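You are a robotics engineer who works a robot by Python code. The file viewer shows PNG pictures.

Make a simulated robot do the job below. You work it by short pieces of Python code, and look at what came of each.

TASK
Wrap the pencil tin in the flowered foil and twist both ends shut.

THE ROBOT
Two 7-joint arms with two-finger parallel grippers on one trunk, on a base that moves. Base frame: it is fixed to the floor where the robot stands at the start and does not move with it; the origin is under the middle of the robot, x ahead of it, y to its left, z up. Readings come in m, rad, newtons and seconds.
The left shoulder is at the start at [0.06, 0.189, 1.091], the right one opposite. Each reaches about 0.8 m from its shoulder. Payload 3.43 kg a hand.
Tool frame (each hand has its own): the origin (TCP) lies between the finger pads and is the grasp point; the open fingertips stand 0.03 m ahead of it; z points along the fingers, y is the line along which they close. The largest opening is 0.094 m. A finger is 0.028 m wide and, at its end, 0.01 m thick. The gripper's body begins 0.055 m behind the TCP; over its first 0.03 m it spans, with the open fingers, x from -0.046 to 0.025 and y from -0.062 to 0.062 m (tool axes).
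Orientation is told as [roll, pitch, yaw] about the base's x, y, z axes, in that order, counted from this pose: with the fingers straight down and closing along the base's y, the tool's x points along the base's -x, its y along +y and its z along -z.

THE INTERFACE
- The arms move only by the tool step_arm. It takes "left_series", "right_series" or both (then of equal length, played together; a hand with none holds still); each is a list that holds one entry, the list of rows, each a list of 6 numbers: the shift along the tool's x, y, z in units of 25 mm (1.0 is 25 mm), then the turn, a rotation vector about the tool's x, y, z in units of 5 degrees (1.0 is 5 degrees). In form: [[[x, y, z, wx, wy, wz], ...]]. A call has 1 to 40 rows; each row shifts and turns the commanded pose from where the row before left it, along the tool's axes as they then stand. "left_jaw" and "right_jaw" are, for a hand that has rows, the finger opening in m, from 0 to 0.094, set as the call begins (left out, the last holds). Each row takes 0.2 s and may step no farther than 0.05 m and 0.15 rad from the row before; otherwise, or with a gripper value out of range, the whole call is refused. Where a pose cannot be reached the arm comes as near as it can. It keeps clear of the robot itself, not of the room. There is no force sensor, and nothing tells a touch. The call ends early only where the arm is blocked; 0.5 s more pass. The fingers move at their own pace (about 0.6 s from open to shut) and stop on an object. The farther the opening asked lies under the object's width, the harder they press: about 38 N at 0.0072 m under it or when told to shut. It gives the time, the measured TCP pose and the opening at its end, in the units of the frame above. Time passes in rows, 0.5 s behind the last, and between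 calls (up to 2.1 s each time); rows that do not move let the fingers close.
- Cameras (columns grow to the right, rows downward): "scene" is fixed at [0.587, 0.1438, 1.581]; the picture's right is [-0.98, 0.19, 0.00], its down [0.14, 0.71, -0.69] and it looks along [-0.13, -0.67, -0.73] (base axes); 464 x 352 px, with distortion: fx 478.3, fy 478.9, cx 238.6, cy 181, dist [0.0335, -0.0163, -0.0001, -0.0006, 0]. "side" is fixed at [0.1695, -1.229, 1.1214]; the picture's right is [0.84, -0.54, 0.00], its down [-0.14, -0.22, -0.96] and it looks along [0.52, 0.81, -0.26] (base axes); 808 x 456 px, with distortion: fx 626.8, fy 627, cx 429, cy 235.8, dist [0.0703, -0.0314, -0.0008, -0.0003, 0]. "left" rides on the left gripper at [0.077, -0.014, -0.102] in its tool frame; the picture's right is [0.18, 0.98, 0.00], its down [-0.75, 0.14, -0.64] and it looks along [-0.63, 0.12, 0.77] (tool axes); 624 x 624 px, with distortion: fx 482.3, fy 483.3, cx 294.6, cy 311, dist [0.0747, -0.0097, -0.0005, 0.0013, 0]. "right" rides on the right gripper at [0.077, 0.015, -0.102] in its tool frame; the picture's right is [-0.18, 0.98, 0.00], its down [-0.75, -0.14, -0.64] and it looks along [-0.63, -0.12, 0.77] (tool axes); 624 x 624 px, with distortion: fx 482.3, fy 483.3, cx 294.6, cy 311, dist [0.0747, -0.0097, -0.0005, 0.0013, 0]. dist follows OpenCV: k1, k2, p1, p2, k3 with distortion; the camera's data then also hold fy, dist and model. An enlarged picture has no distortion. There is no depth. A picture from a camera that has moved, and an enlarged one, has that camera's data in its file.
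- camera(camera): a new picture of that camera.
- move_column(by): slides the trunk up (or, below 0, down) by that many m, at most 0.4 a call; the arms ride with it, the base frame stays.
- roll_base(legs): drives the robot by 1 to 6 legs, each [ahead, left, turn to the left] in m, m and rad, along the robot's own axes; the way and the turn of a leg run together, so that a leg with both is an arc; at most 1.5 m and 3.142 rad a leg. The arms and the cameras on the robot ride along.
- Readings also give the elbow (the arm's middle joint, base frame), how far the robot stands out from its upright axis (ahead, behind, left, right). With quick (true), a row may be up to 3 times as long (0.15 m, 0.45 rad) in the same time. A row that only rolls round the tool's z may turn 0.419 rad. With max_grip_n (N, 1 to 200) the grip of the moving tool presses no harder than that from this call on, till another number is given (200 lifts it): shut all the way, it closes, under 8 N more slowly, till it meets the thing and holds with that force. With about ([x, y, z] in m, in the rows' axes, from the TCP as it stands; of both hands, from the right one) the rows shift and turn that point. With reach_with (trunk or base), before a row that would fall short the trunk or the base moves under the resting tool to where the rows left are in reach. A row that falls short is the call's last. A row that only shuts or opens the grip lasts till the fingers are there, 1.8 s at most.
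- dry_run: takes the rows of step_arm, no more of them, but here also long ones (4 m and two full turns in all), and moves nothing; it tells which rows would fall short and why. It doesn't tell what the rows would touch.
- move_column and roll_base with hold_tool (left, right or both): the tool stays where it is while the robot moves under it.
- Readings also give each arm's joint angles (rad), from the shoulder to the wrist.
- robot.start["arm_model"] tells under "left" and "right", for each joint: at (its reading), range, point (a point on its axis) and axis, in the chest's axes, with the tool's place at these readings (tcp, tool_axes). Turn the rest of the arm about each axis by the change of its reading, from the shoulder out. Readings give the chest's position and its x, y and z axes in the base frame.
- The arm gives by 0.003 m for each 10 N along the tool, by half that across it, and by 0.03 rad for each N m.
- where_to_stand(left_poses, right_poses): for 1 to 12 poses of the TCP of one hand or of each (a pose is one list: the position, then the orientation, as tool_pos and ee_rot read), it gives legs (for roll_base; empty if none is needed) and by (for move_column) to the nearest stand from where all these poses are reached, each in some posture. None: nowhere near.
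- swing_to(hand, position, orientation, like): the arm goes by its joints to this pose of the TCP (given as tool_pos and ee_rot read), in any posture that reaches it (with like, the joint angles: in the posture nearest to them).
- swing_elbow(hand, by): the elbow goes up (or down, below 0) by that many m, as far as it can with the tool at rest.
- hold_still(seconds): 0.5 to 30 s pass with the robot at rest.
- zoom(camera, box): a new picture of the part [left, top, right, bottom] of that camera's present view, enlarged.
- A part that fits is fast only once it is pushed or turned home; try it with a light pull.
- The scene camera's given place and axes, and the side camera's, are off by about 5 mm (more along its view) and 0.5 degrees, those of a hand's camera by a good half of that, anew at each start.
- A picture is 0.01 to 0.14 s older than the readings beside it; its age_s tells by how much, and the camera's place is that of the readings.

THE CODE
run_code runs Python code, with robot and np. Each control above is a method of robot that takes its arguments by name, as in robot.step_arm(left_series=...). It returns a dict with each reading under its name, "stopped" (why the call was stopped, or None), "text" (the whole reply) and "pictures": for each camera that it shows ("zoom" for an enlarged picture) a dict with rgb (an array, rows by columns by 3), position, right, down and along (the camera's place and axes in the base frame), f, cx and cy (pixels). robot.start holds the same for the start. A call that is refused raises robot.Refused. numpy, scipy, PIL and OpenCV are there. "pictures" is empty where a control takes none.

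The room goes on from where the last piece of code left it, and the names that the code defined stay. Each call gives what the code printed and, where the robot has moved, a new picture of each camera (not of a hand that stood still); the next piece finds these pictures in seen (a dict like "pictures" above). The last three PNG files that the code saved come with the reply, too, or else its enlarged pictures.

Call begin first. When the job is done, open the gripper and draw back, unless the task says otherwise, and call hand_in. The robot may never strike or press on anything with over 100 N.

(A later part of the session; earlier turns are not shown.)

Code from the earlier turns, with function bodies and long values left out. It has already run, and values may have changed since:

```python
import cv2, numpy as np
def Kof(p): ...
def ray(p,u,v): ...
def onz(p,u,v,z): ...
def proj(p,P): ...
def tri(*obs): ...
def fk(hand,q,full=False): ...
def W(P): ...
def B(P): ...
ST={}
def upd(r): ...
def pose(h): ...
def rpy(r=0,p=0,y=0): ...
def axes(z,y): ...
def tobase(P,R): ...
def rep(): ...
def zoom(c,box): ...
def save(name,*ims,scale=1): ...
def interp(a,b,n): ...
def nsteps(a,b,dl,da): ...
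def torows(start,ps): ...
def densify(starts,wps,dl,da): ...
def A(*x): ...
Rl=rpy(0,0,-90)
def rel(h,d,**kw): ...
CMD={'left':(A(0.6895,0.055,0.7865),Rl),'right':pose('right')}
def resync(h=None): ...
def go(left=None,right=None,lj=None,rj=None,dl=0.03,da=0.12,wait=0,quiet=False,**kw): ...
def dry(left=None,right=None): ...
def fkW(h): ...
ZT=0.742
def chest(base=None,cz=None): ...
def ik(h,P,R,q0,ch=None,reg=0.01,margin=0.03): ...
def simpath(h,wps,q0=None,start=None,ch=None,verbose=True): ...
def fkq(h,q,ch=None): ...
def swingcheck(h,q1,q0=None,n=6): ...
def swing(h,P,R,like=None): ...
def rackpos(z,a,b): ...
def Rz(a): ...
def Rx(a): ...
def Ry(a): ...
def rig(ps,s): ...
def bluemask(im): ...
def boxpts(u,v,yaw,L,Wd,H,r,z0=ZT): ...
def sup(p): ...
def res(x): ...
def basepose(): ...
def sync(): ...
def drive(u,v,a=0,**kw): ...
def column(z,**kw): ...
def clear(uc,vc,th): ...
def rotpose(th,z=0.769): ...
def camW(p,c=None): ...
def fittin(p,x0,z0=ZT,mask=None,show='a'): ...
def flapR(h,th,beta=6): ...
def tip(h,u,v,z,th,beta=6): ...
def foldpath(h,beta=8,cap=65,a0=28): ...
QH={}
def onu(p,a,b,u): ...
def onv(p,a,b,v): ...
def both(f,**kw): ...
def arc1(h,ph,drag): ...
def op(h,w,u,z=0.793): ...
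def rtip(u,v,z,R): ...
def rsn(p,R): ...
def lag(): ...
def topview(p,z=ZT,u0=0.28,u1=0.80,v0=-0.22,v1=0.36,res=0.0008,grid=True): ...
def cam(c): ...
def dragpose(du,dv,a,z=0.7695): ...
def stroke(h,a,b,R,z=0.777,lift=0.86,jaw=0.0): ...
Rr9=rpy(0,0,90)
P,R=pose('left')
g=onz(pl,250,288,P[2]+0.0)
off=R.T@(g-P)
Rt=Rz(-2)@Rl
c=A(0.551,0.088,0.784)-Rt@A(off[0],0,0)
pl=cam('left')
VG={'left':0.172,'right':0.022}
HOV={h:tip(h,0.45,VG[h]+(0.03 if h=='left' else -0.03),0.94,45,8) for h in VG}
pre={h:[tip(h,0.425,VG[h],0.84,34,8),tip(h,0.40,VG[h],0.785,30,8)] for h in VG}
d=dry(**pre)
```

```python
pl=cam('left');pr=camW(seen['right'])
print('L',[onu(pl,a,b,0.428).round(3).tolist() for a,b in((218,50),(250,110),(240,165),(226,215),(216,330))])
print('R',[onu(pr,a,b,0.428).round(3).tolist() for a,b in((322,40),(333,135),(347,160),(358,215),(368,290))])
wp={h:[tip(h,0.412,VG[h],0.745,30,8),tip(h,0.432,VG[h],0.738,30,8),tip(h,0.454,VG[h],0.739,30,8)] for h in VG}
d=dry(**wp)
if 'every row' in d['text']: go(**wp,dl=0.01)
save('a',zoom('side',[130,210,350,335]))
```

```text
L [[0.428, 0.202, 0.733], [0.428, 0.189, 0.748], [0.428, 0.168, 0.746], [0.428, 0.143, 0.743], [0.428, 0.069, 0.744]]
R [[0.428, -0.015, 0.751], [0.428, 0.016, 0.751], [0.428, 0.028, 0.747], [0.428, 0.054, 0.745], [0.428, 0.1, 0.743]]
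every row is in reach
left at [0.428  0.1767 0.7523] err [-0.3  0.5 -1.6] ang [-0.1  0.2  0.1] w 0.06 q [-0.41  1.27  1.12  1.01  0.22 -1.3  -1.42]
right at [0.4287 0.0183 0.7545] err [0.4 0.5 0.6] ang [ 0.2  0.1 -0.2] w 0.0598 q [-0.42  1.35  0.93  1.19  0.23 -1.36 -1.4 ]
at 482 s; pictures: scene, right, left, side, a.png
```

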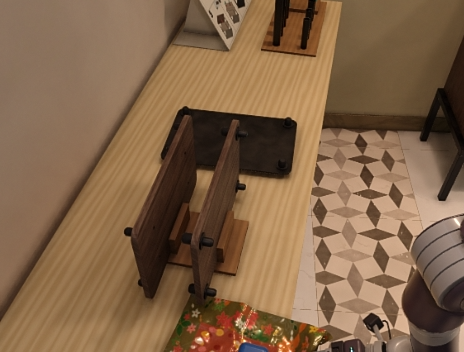

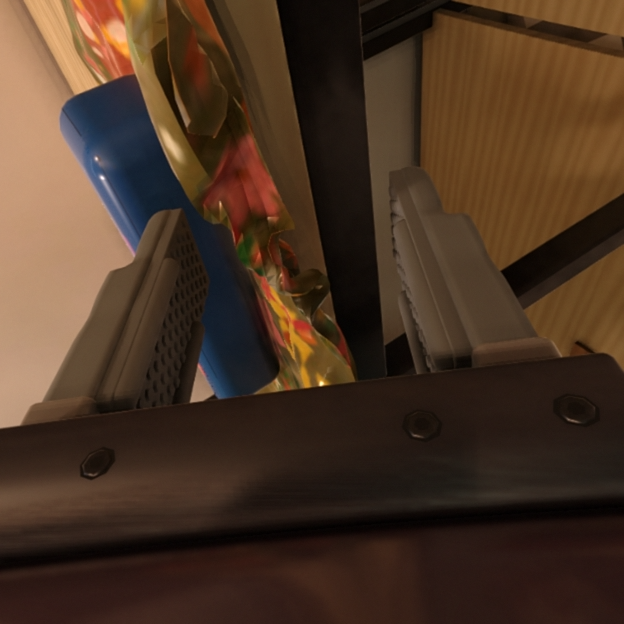

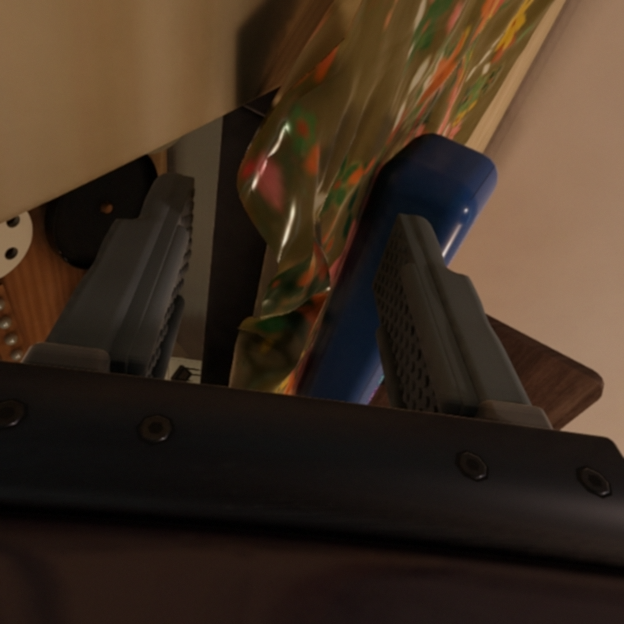

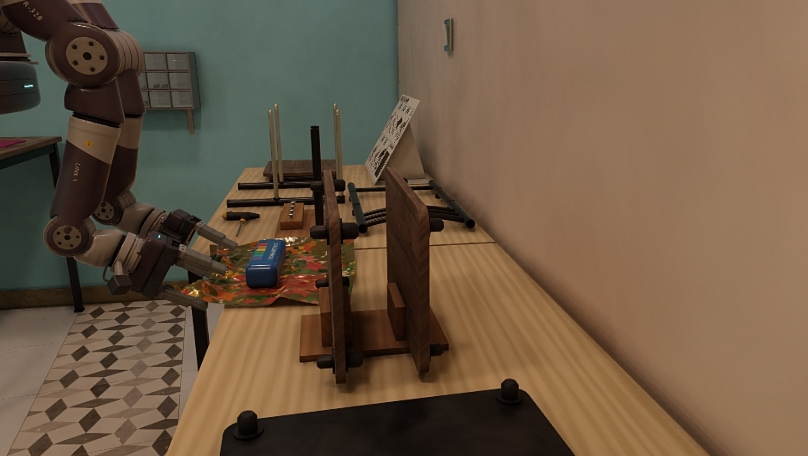

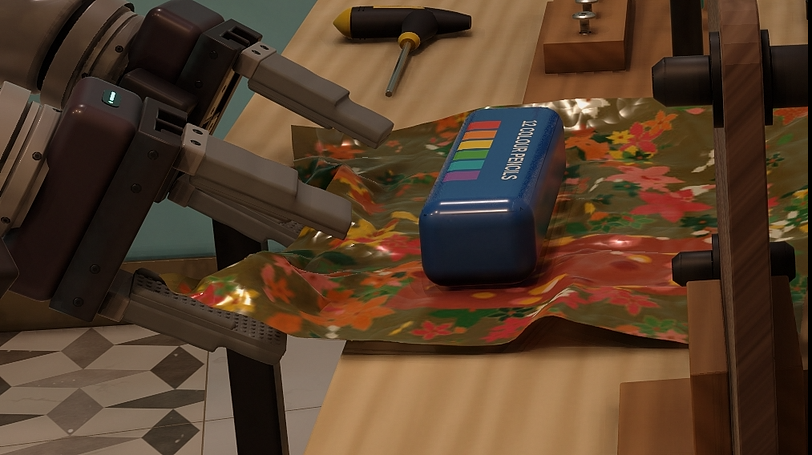

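```python
both(lambda h:[tip(h,0.455,VG[h],0.748,30,8)],dl=0.005,quiet=True,max_grip_n=200)
for w in(0.035,0.018,0.009,0.005,0.001):
    both(lambda h:CMD[h],lj=w,rj=w,wait=0,quiet=True);print(w,ST['left_gripper_width'],ST['right_gripper_width'])
save('a',zoom('side',[130,210,350,335]))
```

```text
0.035 0.035 0.035
0.018 0.018 0.0181
0.009 0.008 0.0082
0.005 0.0061 0.0064
0.001 0.0054 0.0058
at 488 s; pictures: scene, right, left, side, a.png
```

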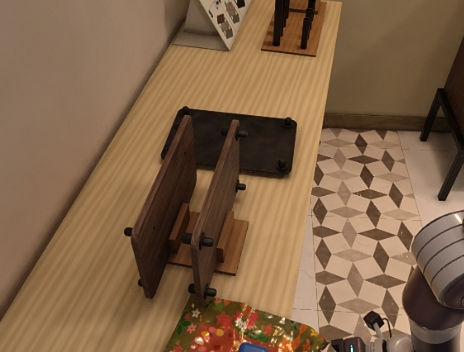

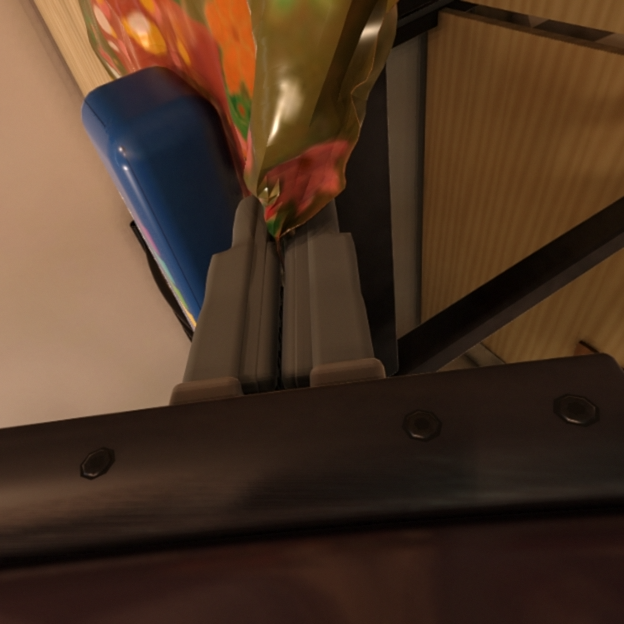

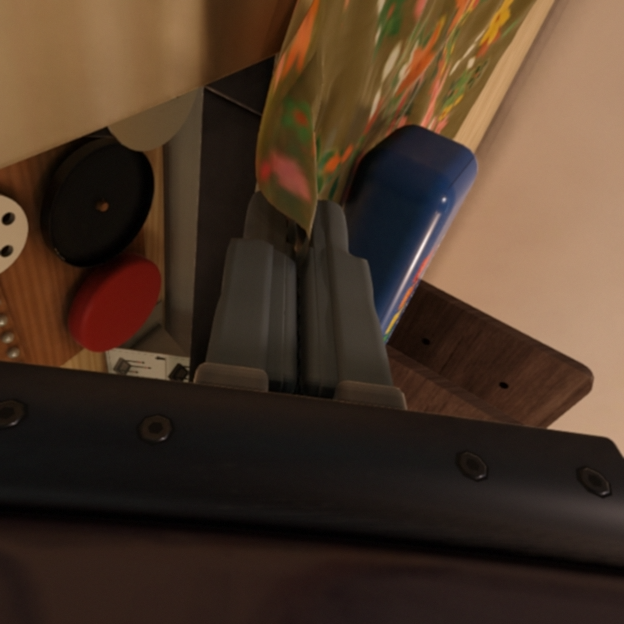

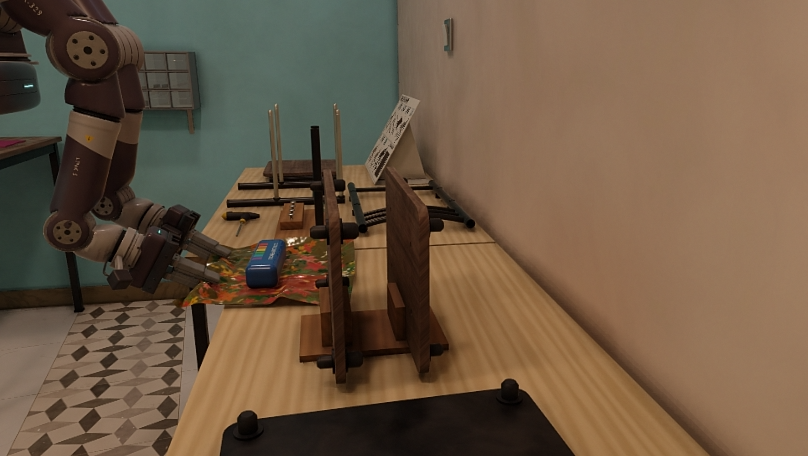

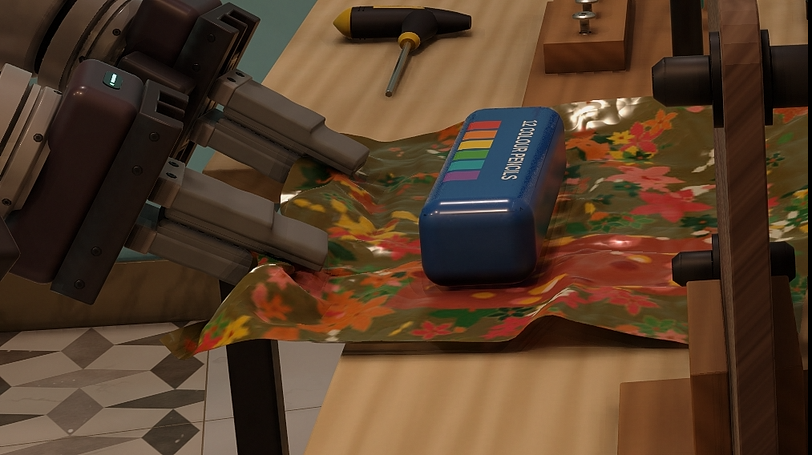

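```python
both(lambda h:CMD[h],lj=0.0042,rj=0.0042,quiet=True);print(ST['left_gripper_width'],ST['right_gripper_width'])
UN={'left':0.509,'right':0.503}
def arc(h,ph,r,du=0,cap=62):
    a=np.radians(ph);return tip(h,UN[h]+du-r*np.cos(a),VG[h],0.745+r*np.sin(a),min(cap,max(30,ph)),8)
z0=zoom('side',[190,220,330,310])
both(lambda h:[arc(h,15,0.058),arc(h,30,0.066)],dl=0.005)
z1=zoom('side',[190,220,330,310]);save('a',z0,z1)
```

```text
0.0059 0.0062
left at [0.4265 0.1762 0.7933] err [0.3 0.  0.4] ang [-0.1  0.1  0.2] w 0.0059 q [-0.42  1.08  1.18  1.16  0.23 -1.33 -1.41]
right at [0.4216 0.0184 0.794 ] err [1.5 0.6 1.1] ang [-0.   0.2  0. ] w 0.0062 q [-0.44  1.18  0.99  1.34  0.25 -1.4  -1.39]
at 492 s; pictures: scene, right, left, side, a.png
```

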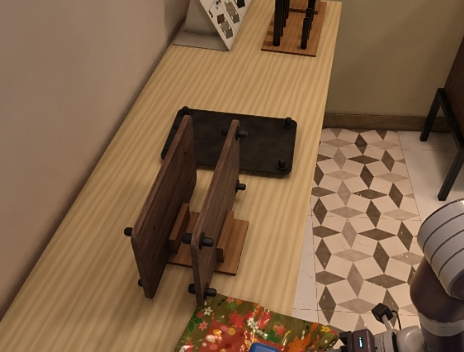

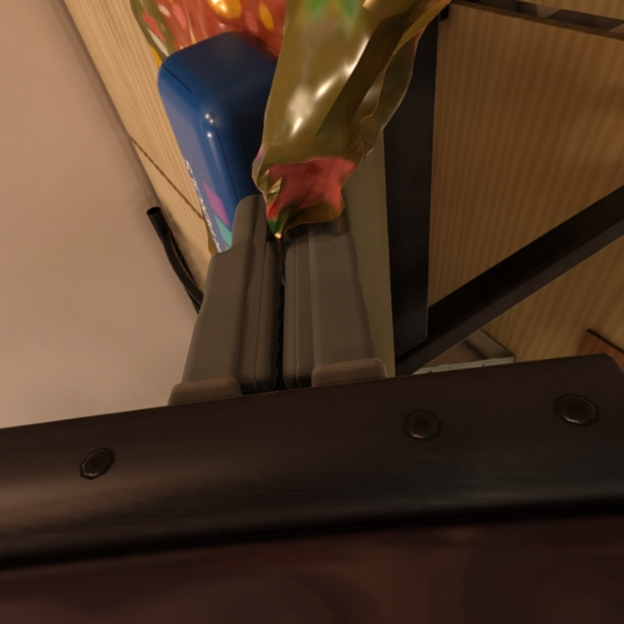

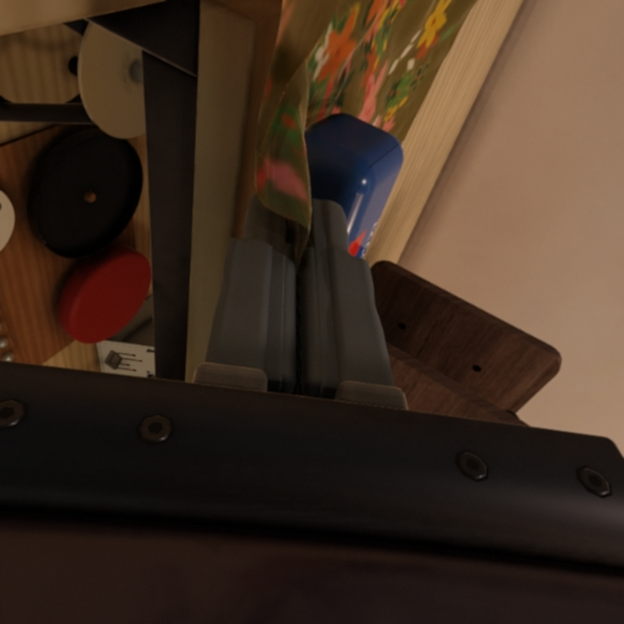

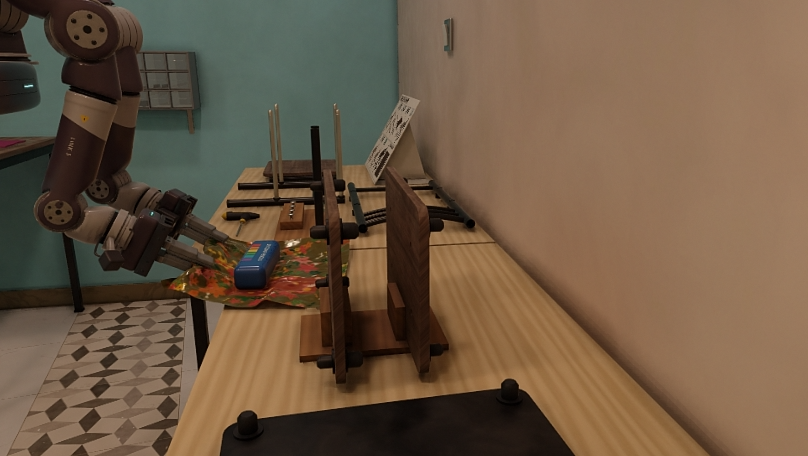

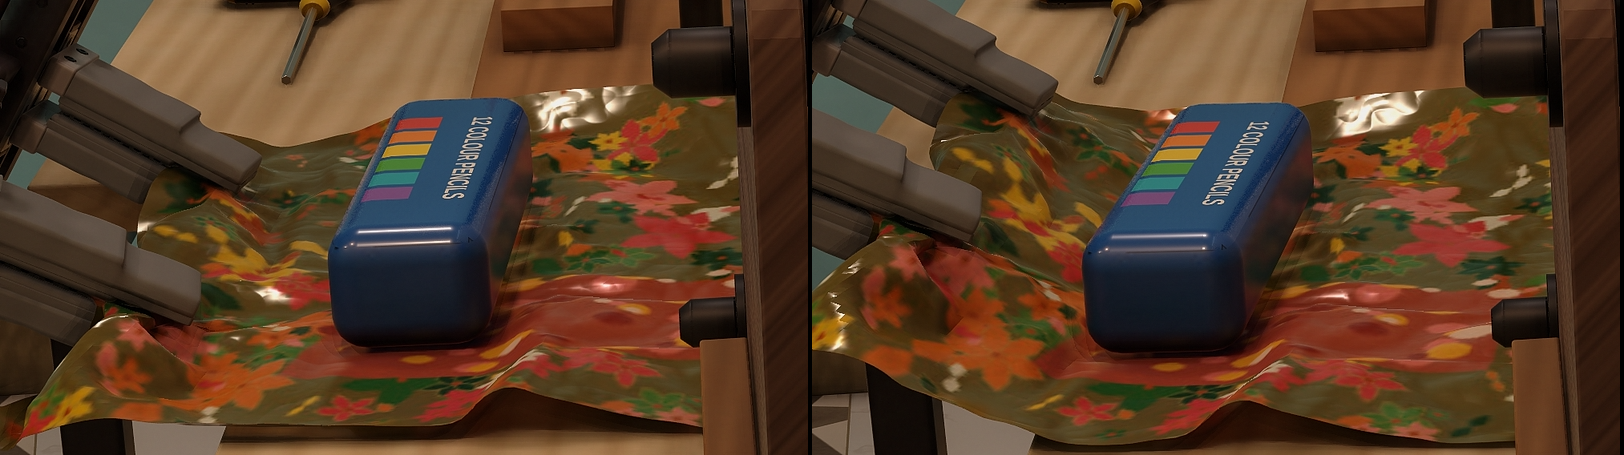

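```python
UN={'left':0.498,'right':0.486};RR={'left':0.060,'right':0.057}
both(lambda h:[arc(h,p,RR[h]) for p in(42,54,66,78,88)],dl=0.005)
z0=zoom('side',[190,220,330,310]);save('a',z0)
```

```text
left at [0.4808 0.1766 0.8313] err [-1.2  0.4  0.1] ang [-0.1 -0.1  0.1] w 0.0058 q [-0.25  0.79  0.89  1.37 -0.05 -0.43 -1.31]
right at [0.471  0.0182 0.8286] err [0.9 0.3 0.4] ang [-0.4 -0.   0.1] w 0.0062 q [-0.27  0.89  0.72  1.53 -0.01 -0.5  -1.32]
at 499 s; pictures: scene, right, left, side, a.png
```

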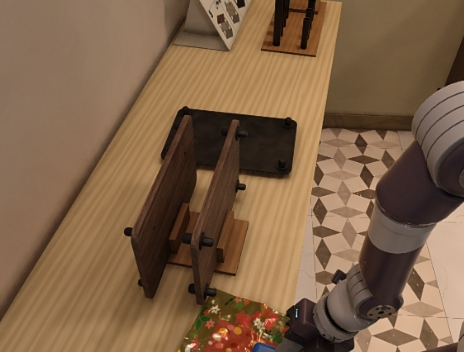

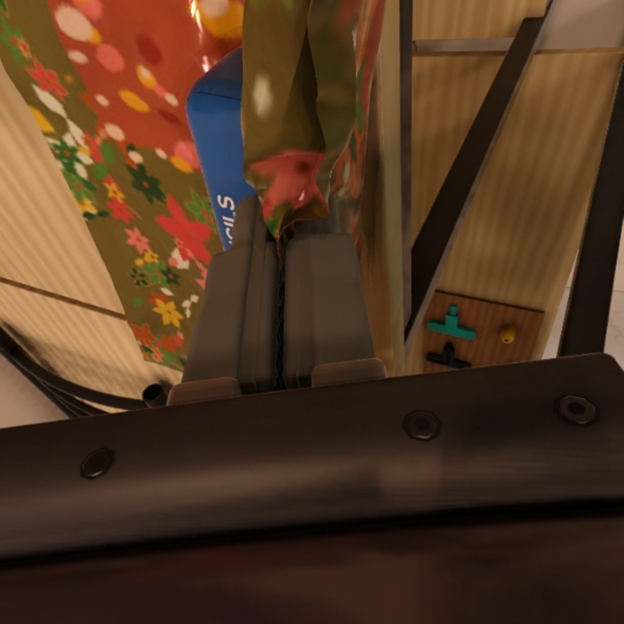

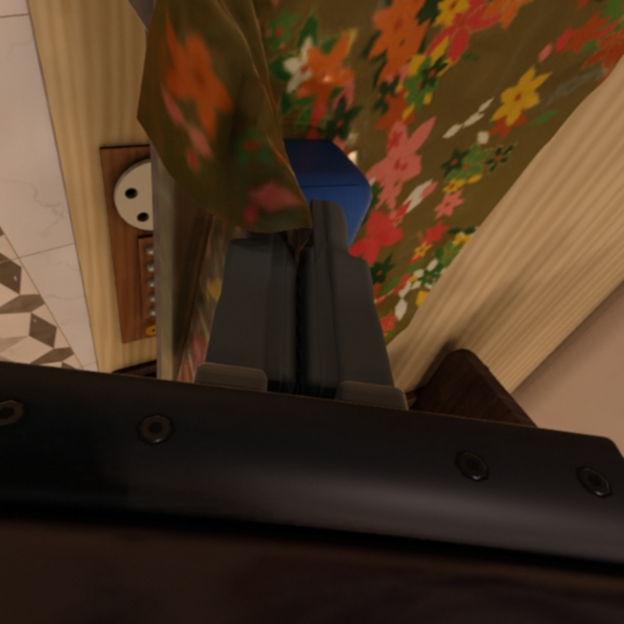

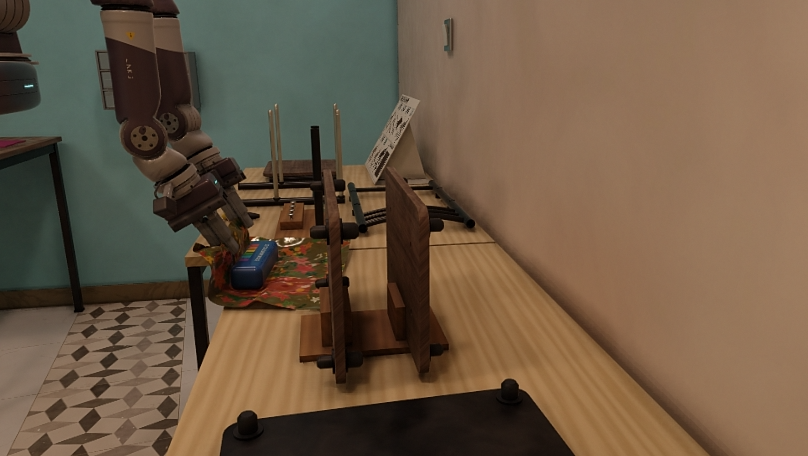

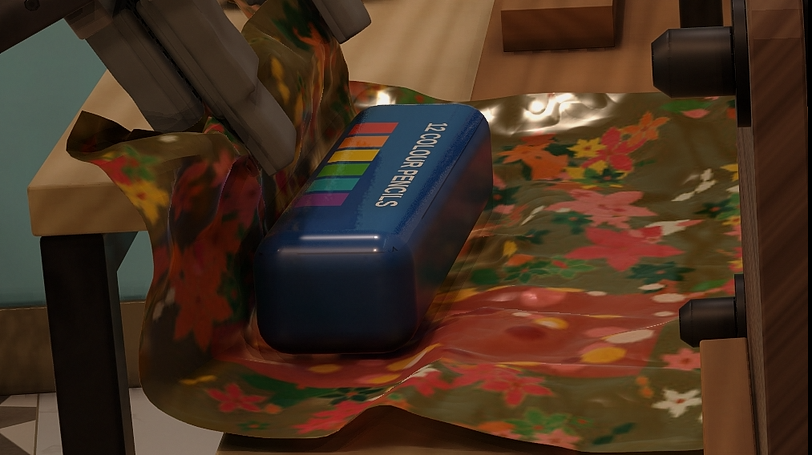

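```python
both(lambda h:[tip(h,UN[h]+0.010,VG[h],0.804,64,8),tip(h,UN[h]+0.022,VG[h],0.802,66,8)],dl=0.004)
z0=zoom('side',[190,220,330,310])
both(lambda h:CMD[h],lj=0.020,rj=0.020,wait=1,quiet=True)
both(lambda h:[tip(h,UN[h]+0.045,VG[h],0.804,66,8)],dl=0.005)
z1=zoom('side',[190,220,330,310]);save('a',z0,z1)
```

```text
left at [0.5075 0.1759 0.8302] err [-0.5 -0.3  1.1] ang [-0.  -0.1  0. ] w 0.0058 q [-0.22  0.86  0.79  1.29 -0.19 -0.25 -1.19]
right at [0.494  0.0177 0.829 ] err [-1.9 -0.2 -0.1] ang [ 0.  -0.3 -0.1] w 0.0062 q [-0.24  0.92  0.64  1.46 -0.12 -0.33 -1.24]
left at [0.5317 0.1768 0.8329] err [0.8 0.6 1.8] ang [ 0.  -0.1  0. ] w 0.0202 q [-0.21  0.92  0.71  1.25 -0.28 -0.19 -1.1 ]
right at [0.5188 0.0173 0.8297] err [-0.1 -0.5 -1.4] ang [ 0.  -0.1 -0.1] w 0.0199 q [-0.22  0.97  0.59  1.4  -0.18 -0.26 -1.2 ]
at 506 s; pictures: scene, right, left, side, a.png
```

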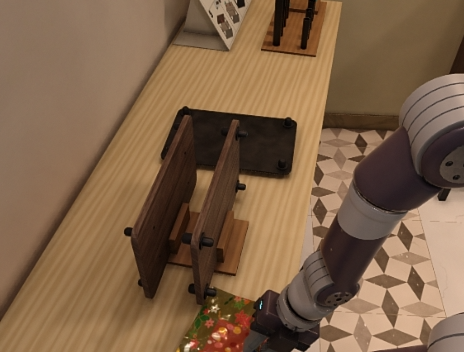

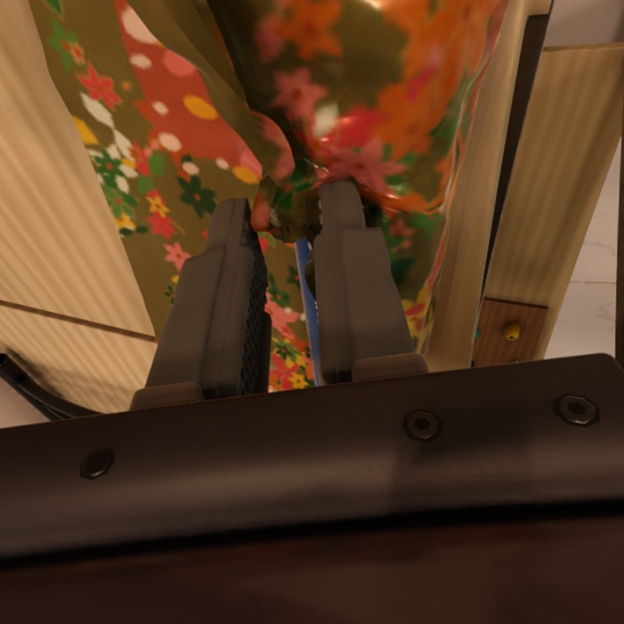

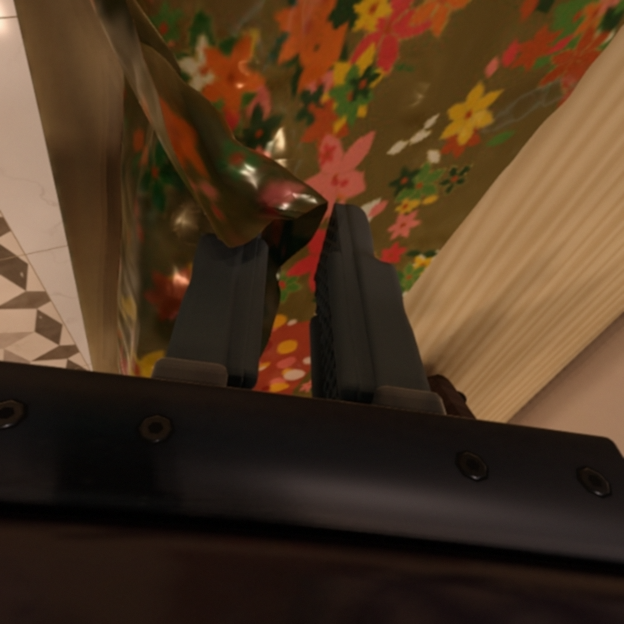

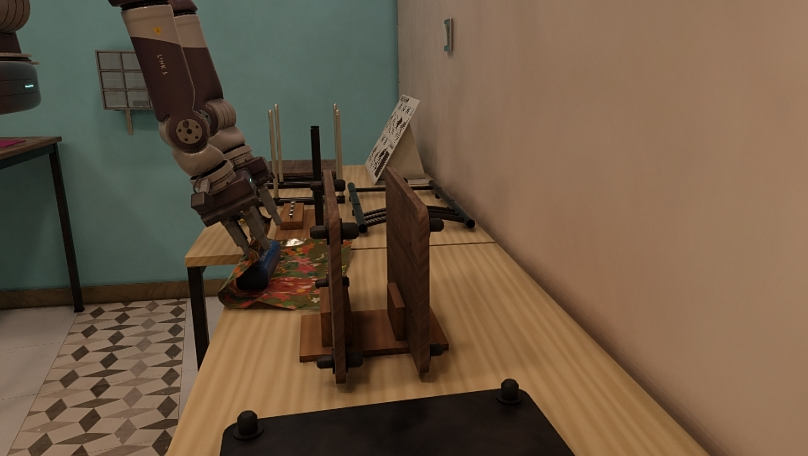

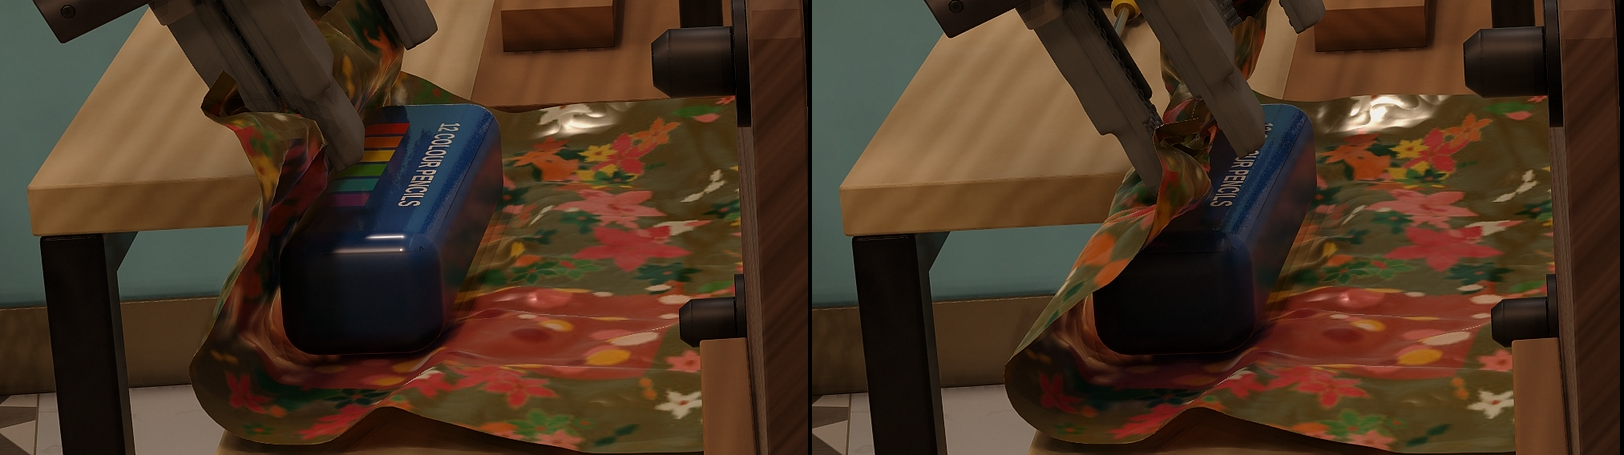

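```python
both(lambda h:[tip(h,UN[h]+0.076,VG[h],0.803,66,8)],dl=0.005,quiet=True)
z0=zoom('side',[190,220,330,310])
both(lambda h:[tip(h,UN[h]+0.085,VG[h],0.822,66,8)],dl=0.005,quiet=True)
z1=zoom('side',[190,220,330,310]);save('a',z0,z1)
```

```text
at 509 s; pictures: scene, right, left, side, a.png
```

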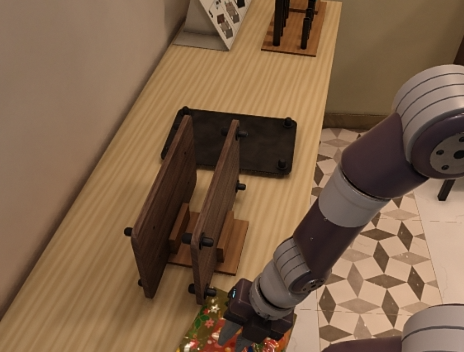

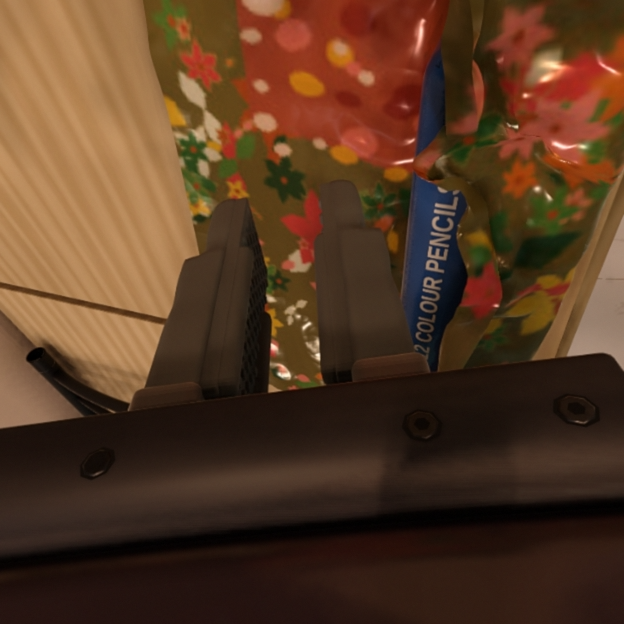

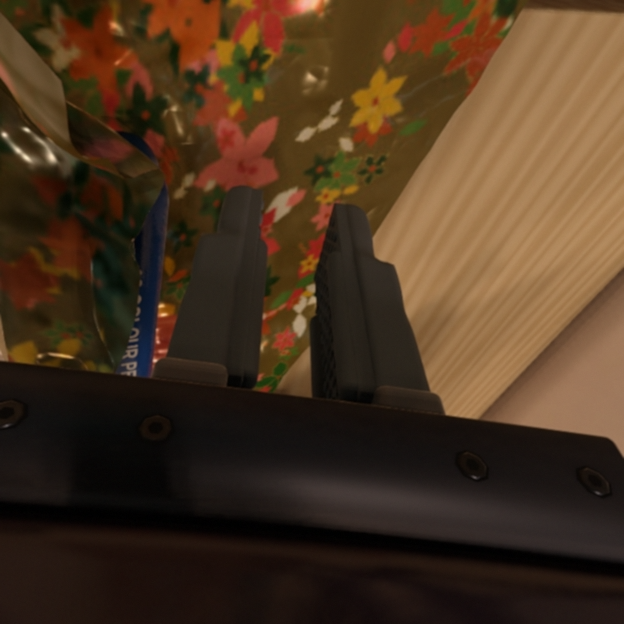

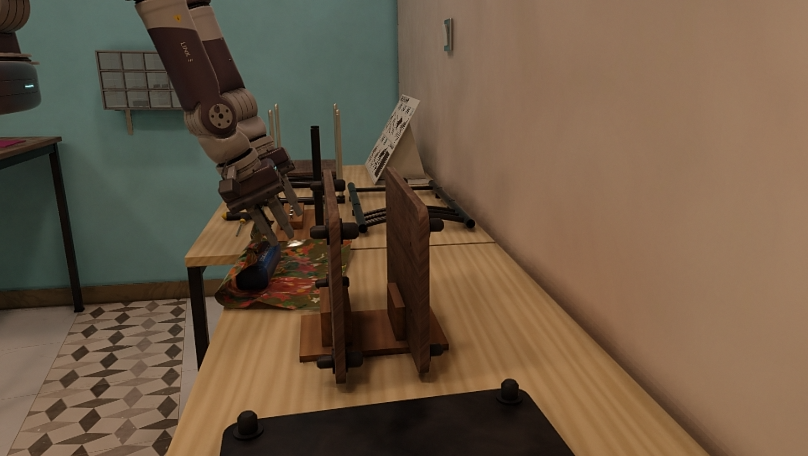

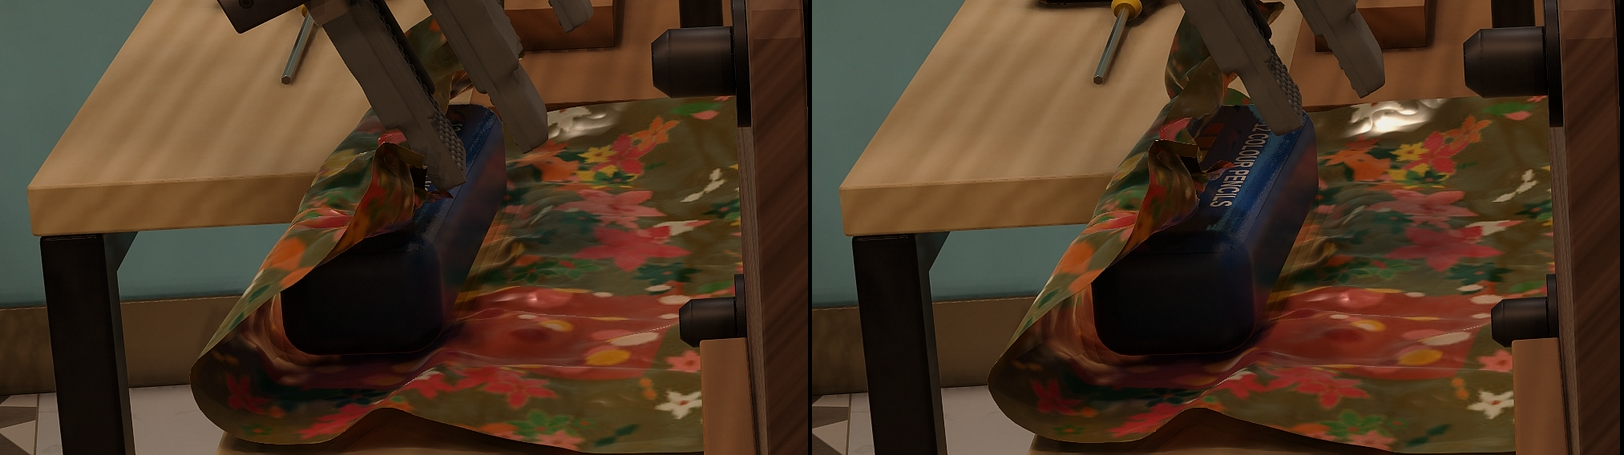

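```python
both(lambda h:[tip(h,UN[h]+0.07,VG[h],0.87,64,8),tip(h,0.53,VG[h]+(0.035 if h=='left' else -0.045),0.90,62,8)],dl=0.015,quiet=True,lj=0.07,rj=0.07)
save('a',zoom('side',[180,205,360,320]))
```

```text
at 512 s; pictures: scene, right, left, side, a.png
```

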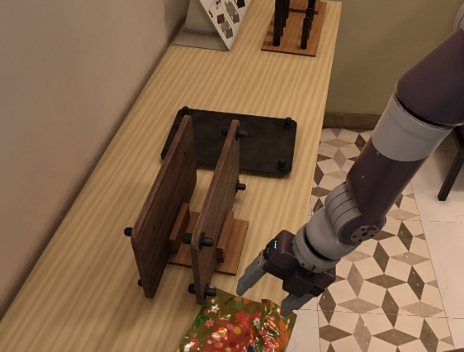

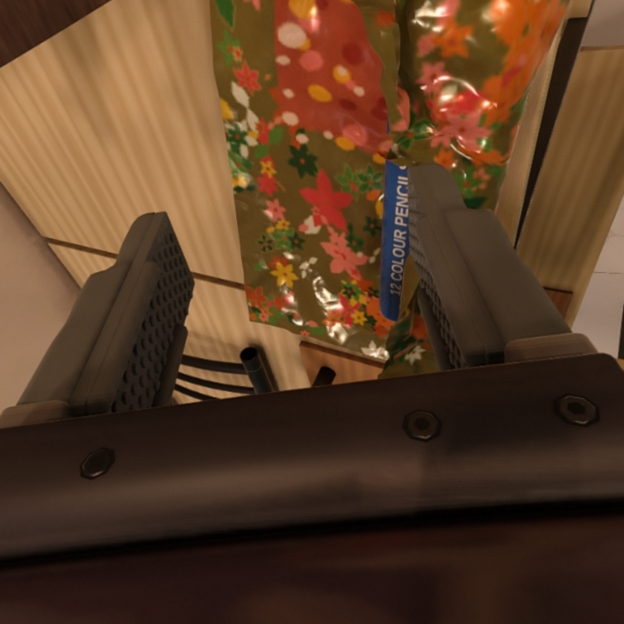

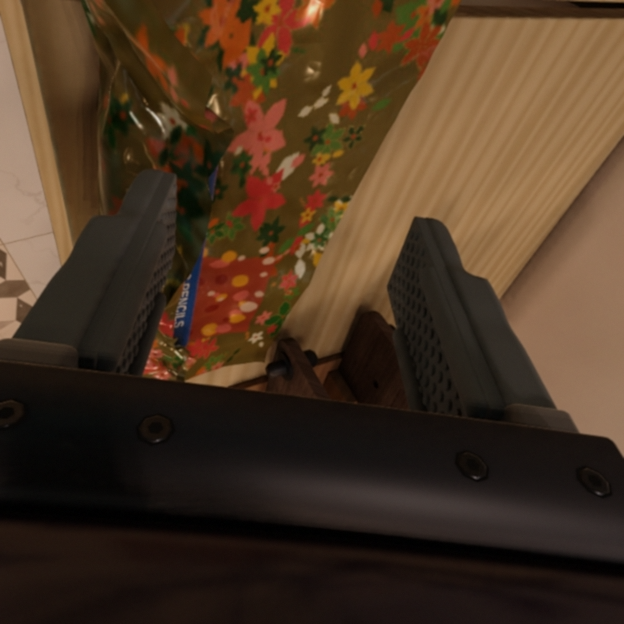

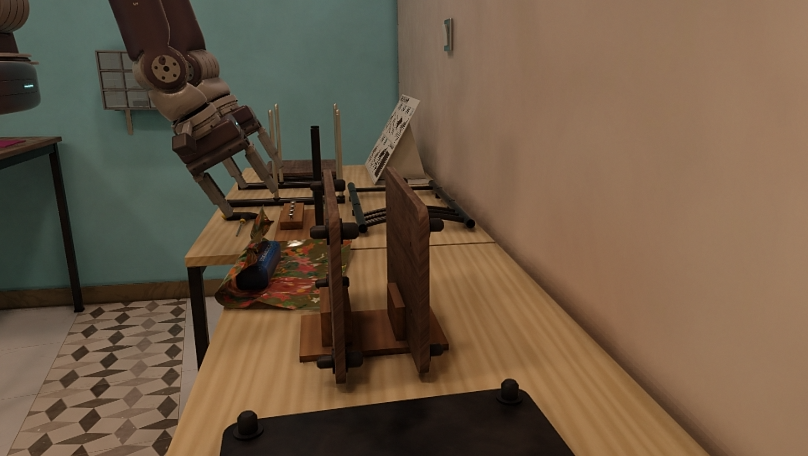

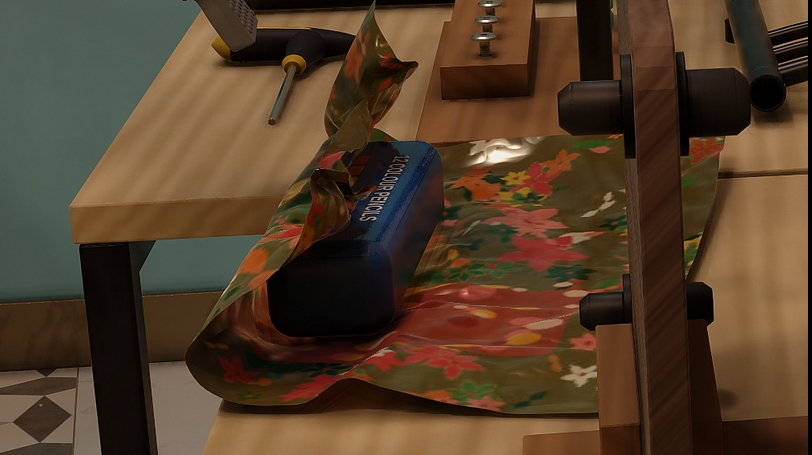

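```python
rep()
a=zoom('side',[130,210,350,335])
b=cam('scene'); l=cam('left'); r=cam('right')
save('a.png',a)
save('b.png',b,scale=2)
save('c.png',l,r)
```

```text
left P [0.5162 0.2103 0.9263] z [ 0.459 -0.138 -0.878] y [ 0.886 -0.002  0.464] w 0.0703 q [-0.13  0.55  0.79  1.52 -0.35 -0.23 -1.12]
right P [ 0.5162 -0.0265  0.9264] z [ 0.461  0.139 -0.876] y [-0.885  0.004 -0.465] w 0.0702 q [-0.11  0.64  0.61  1.65 -0.33 -0.28 -1.15]
base W [0.0065 0.0963] -0.002 chest z 1.2195 out [0.563, 0.259, 0.262, 0.265] stopped None t 511.9
at 512 s; pictures: a.png.png, b.png.png, c.png.png
```

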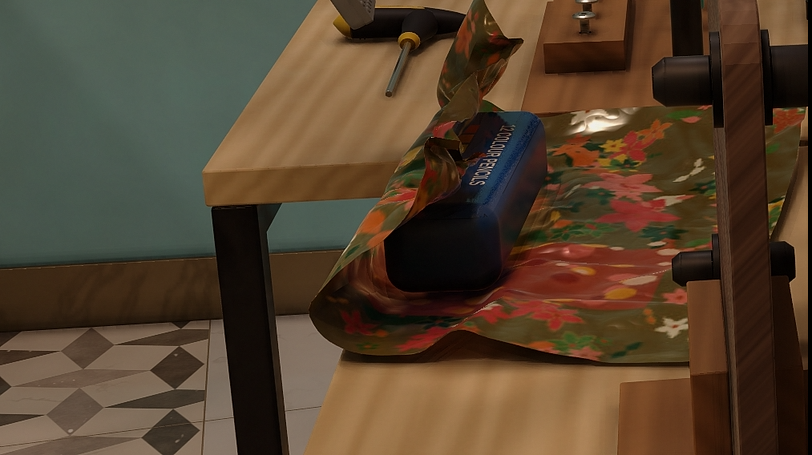

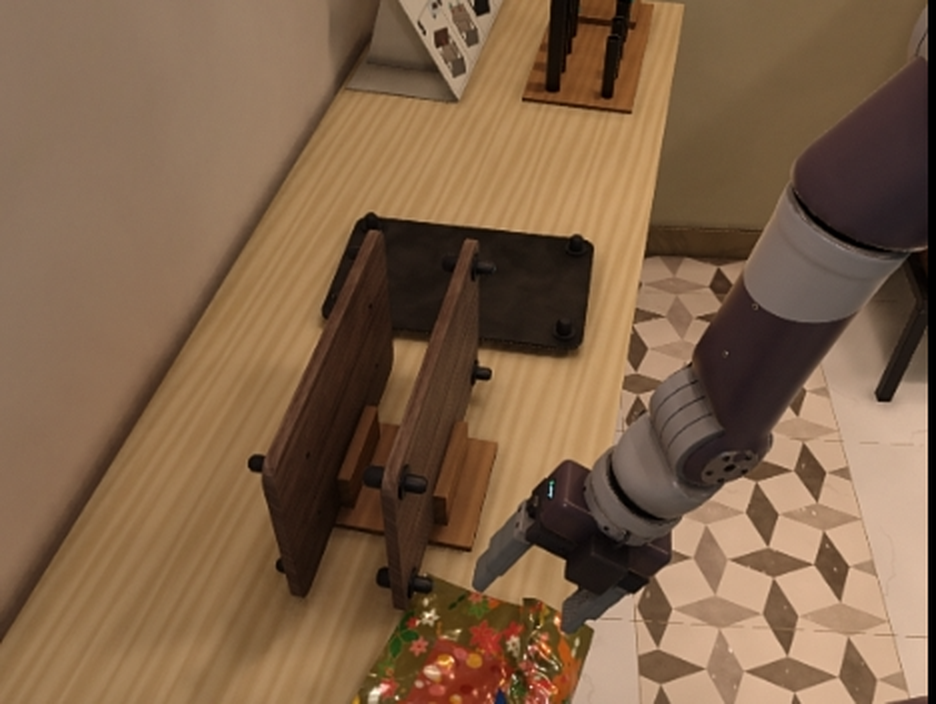

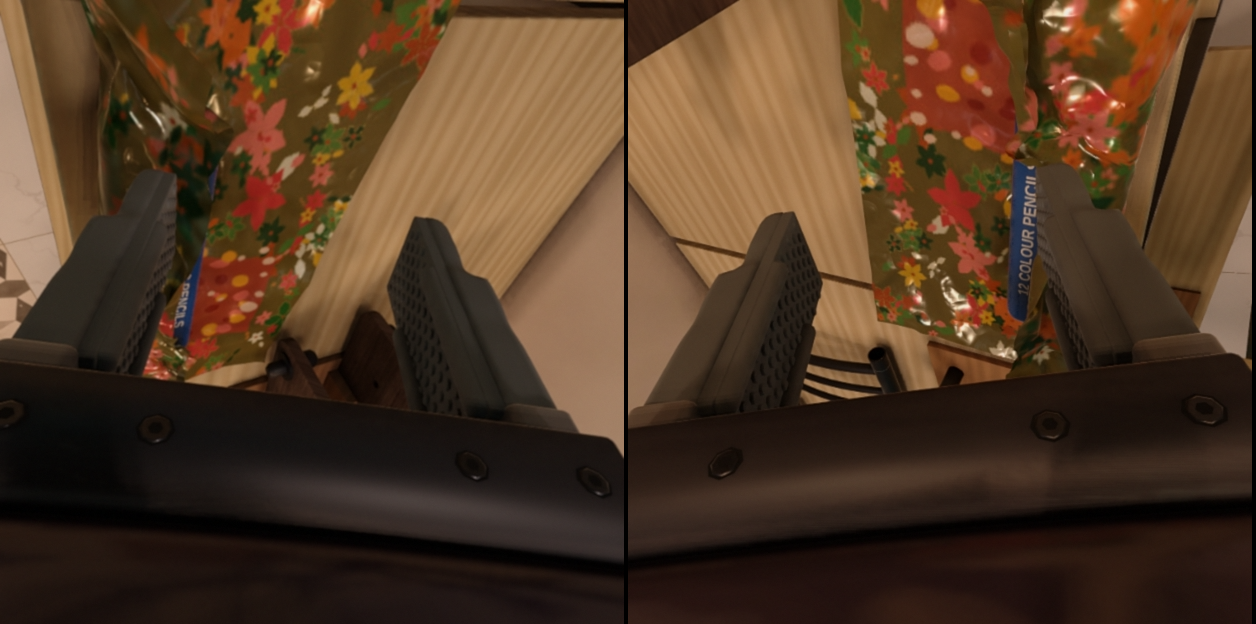

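```python
L=[tip('left',0.47,0.222,0.90,58,8),tip('left',0.44,0.226,0.86,55,8)]
R_=[tip('right',0.47,-0.045,0.90,58,8),tip('right',0.44,-0.048,0.86,55,8)]
d=dry(left=L,right=R_); print(d['text'][:300])
if 'every row' in d['text']:
    go(left=L,right=R_,lj=0.03,rj=0.03)
a=zoom('side',[130,210,350,335])
l=cam('left'); r=cam('right')
save('a',a); save('c',l,r)
```

```text
every row is in reach
every row is in reach
left at [0.4245 0.2292 0.8858] err [ 1.5 -1.   1.5] ang [-0.  -0.  -0.2] w 0.0302 q [-0.11  0.5   1.12  1.64 -0.12 -0.73 -1.4 ]
right at [ 0.4242 -0.0525  0.885 ] err [ 1.3 -0.4  0.7] ang [ 0. -0.  0.] w 0.0303 q [-0.05  0.62  0.93  1.77 -0.15 -0.8  -1.42]
at 514 s; pictures: scene, right, left, side, a.png, c.png
```

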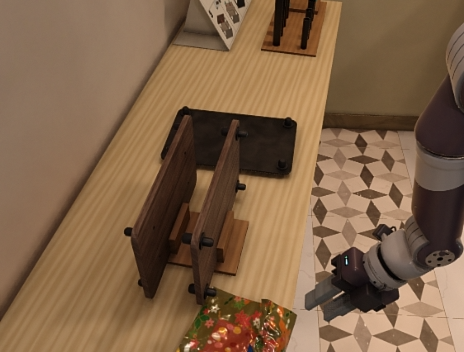

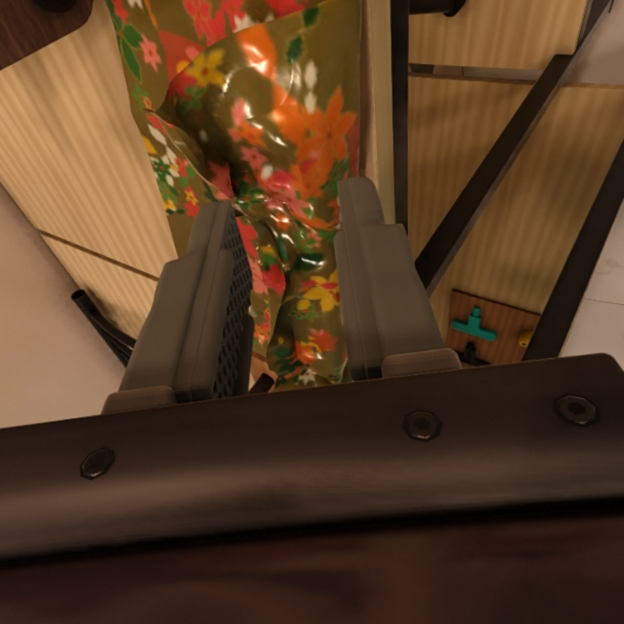

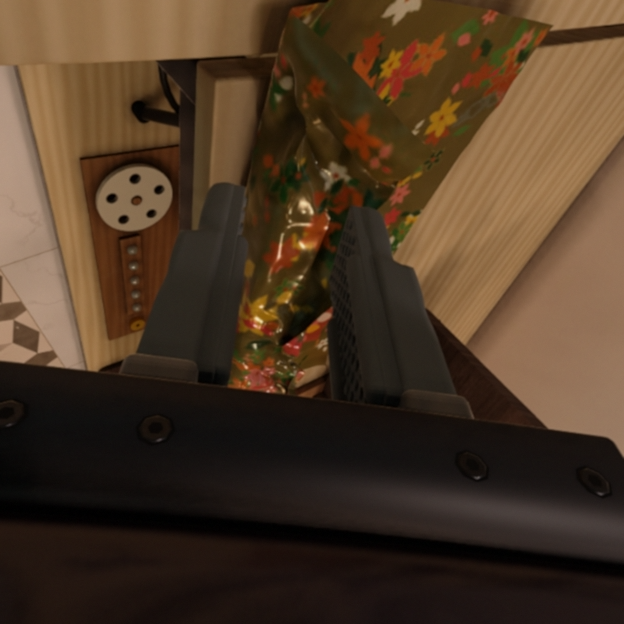

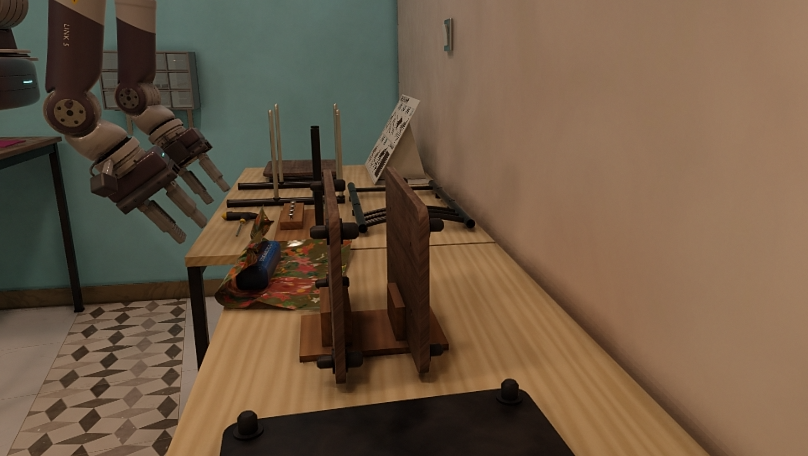

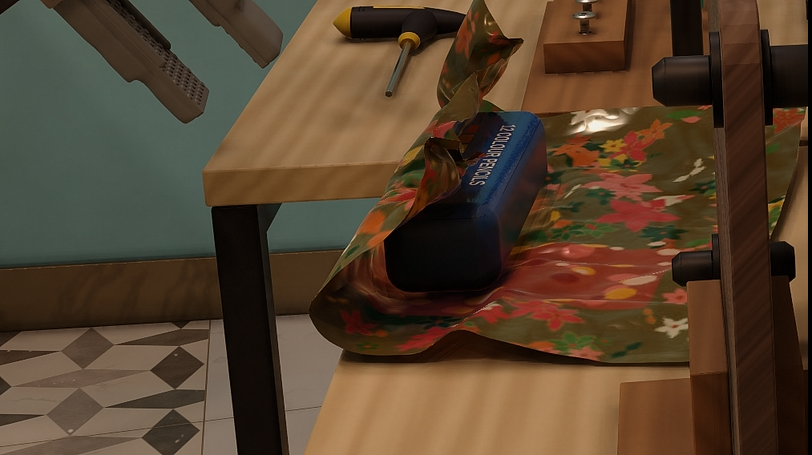

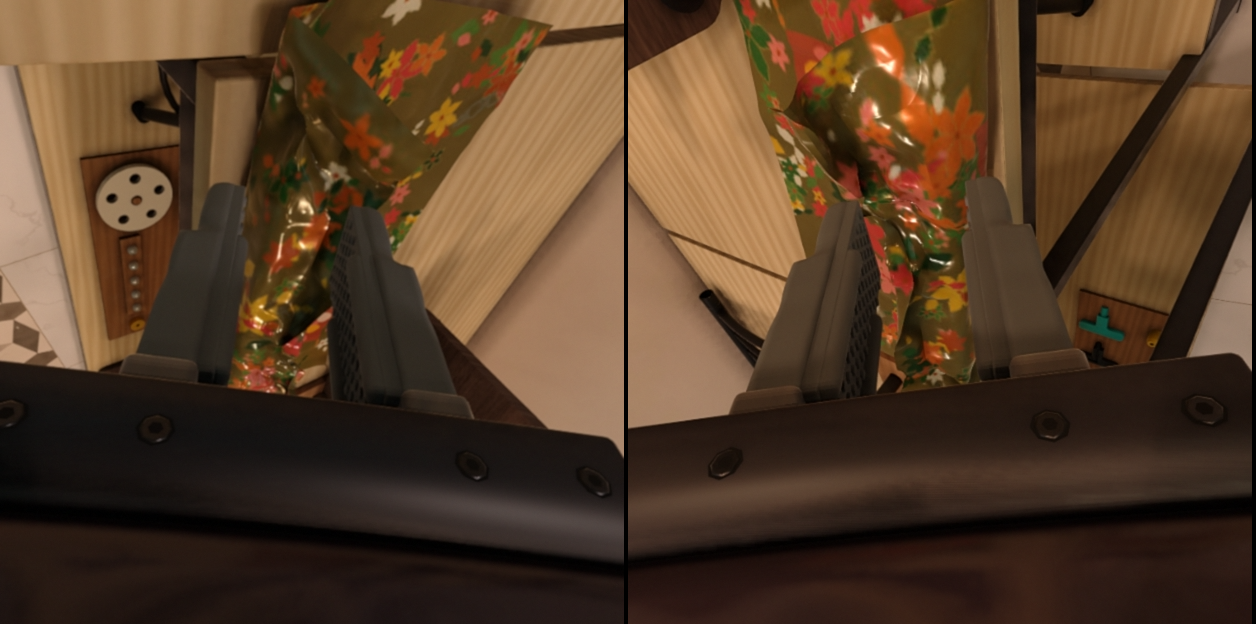

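```python
def two(pts,vl,vr):
    return [tip('left',u,vl,z,th,8) for u,z,th in pts],[tip('right',u,vr,z,th,8) for u,z,th in pts]
L,R_=two([(0.445,0.835,55)],0.232,-0.052)
go(left=L,right=R_,lj=0.0,rj=0.0,wait=2,quiet=True)
L,R_=two([(0.465,0.815,55),(0.50,0.808,57),(0.53,0.795,60),(0.545,0.775,62)],0.232,-0.052)
d=dry(left=L,right=R_); print(d['text'][:300])
go(left=L,right=R_,dl=0.012)
a=zoom('side',[130,210,350,335])
save('a',a)
```

```text
every row is in reach
every row is in reach
left at [0.5315 0.2367 0.8009] err [ 0.4  0.6 -0.3] ang [-0.1 -0.1 -0. ] w 0.0 q [-0.05  1.01  0.8   1.15 -0.37 -0.33 -1.17]
right at [ 0.5309 -0.0568  0.8016] err [-0.1 -0.7  0.4] ang [-0.3  0.2  0.1] w 0.0001 q [-0.02  1.07  0.65  1.28 -0.35 -0.36 -1.22]
at 519 s; pictures: scene, right, left, side, a.png
```

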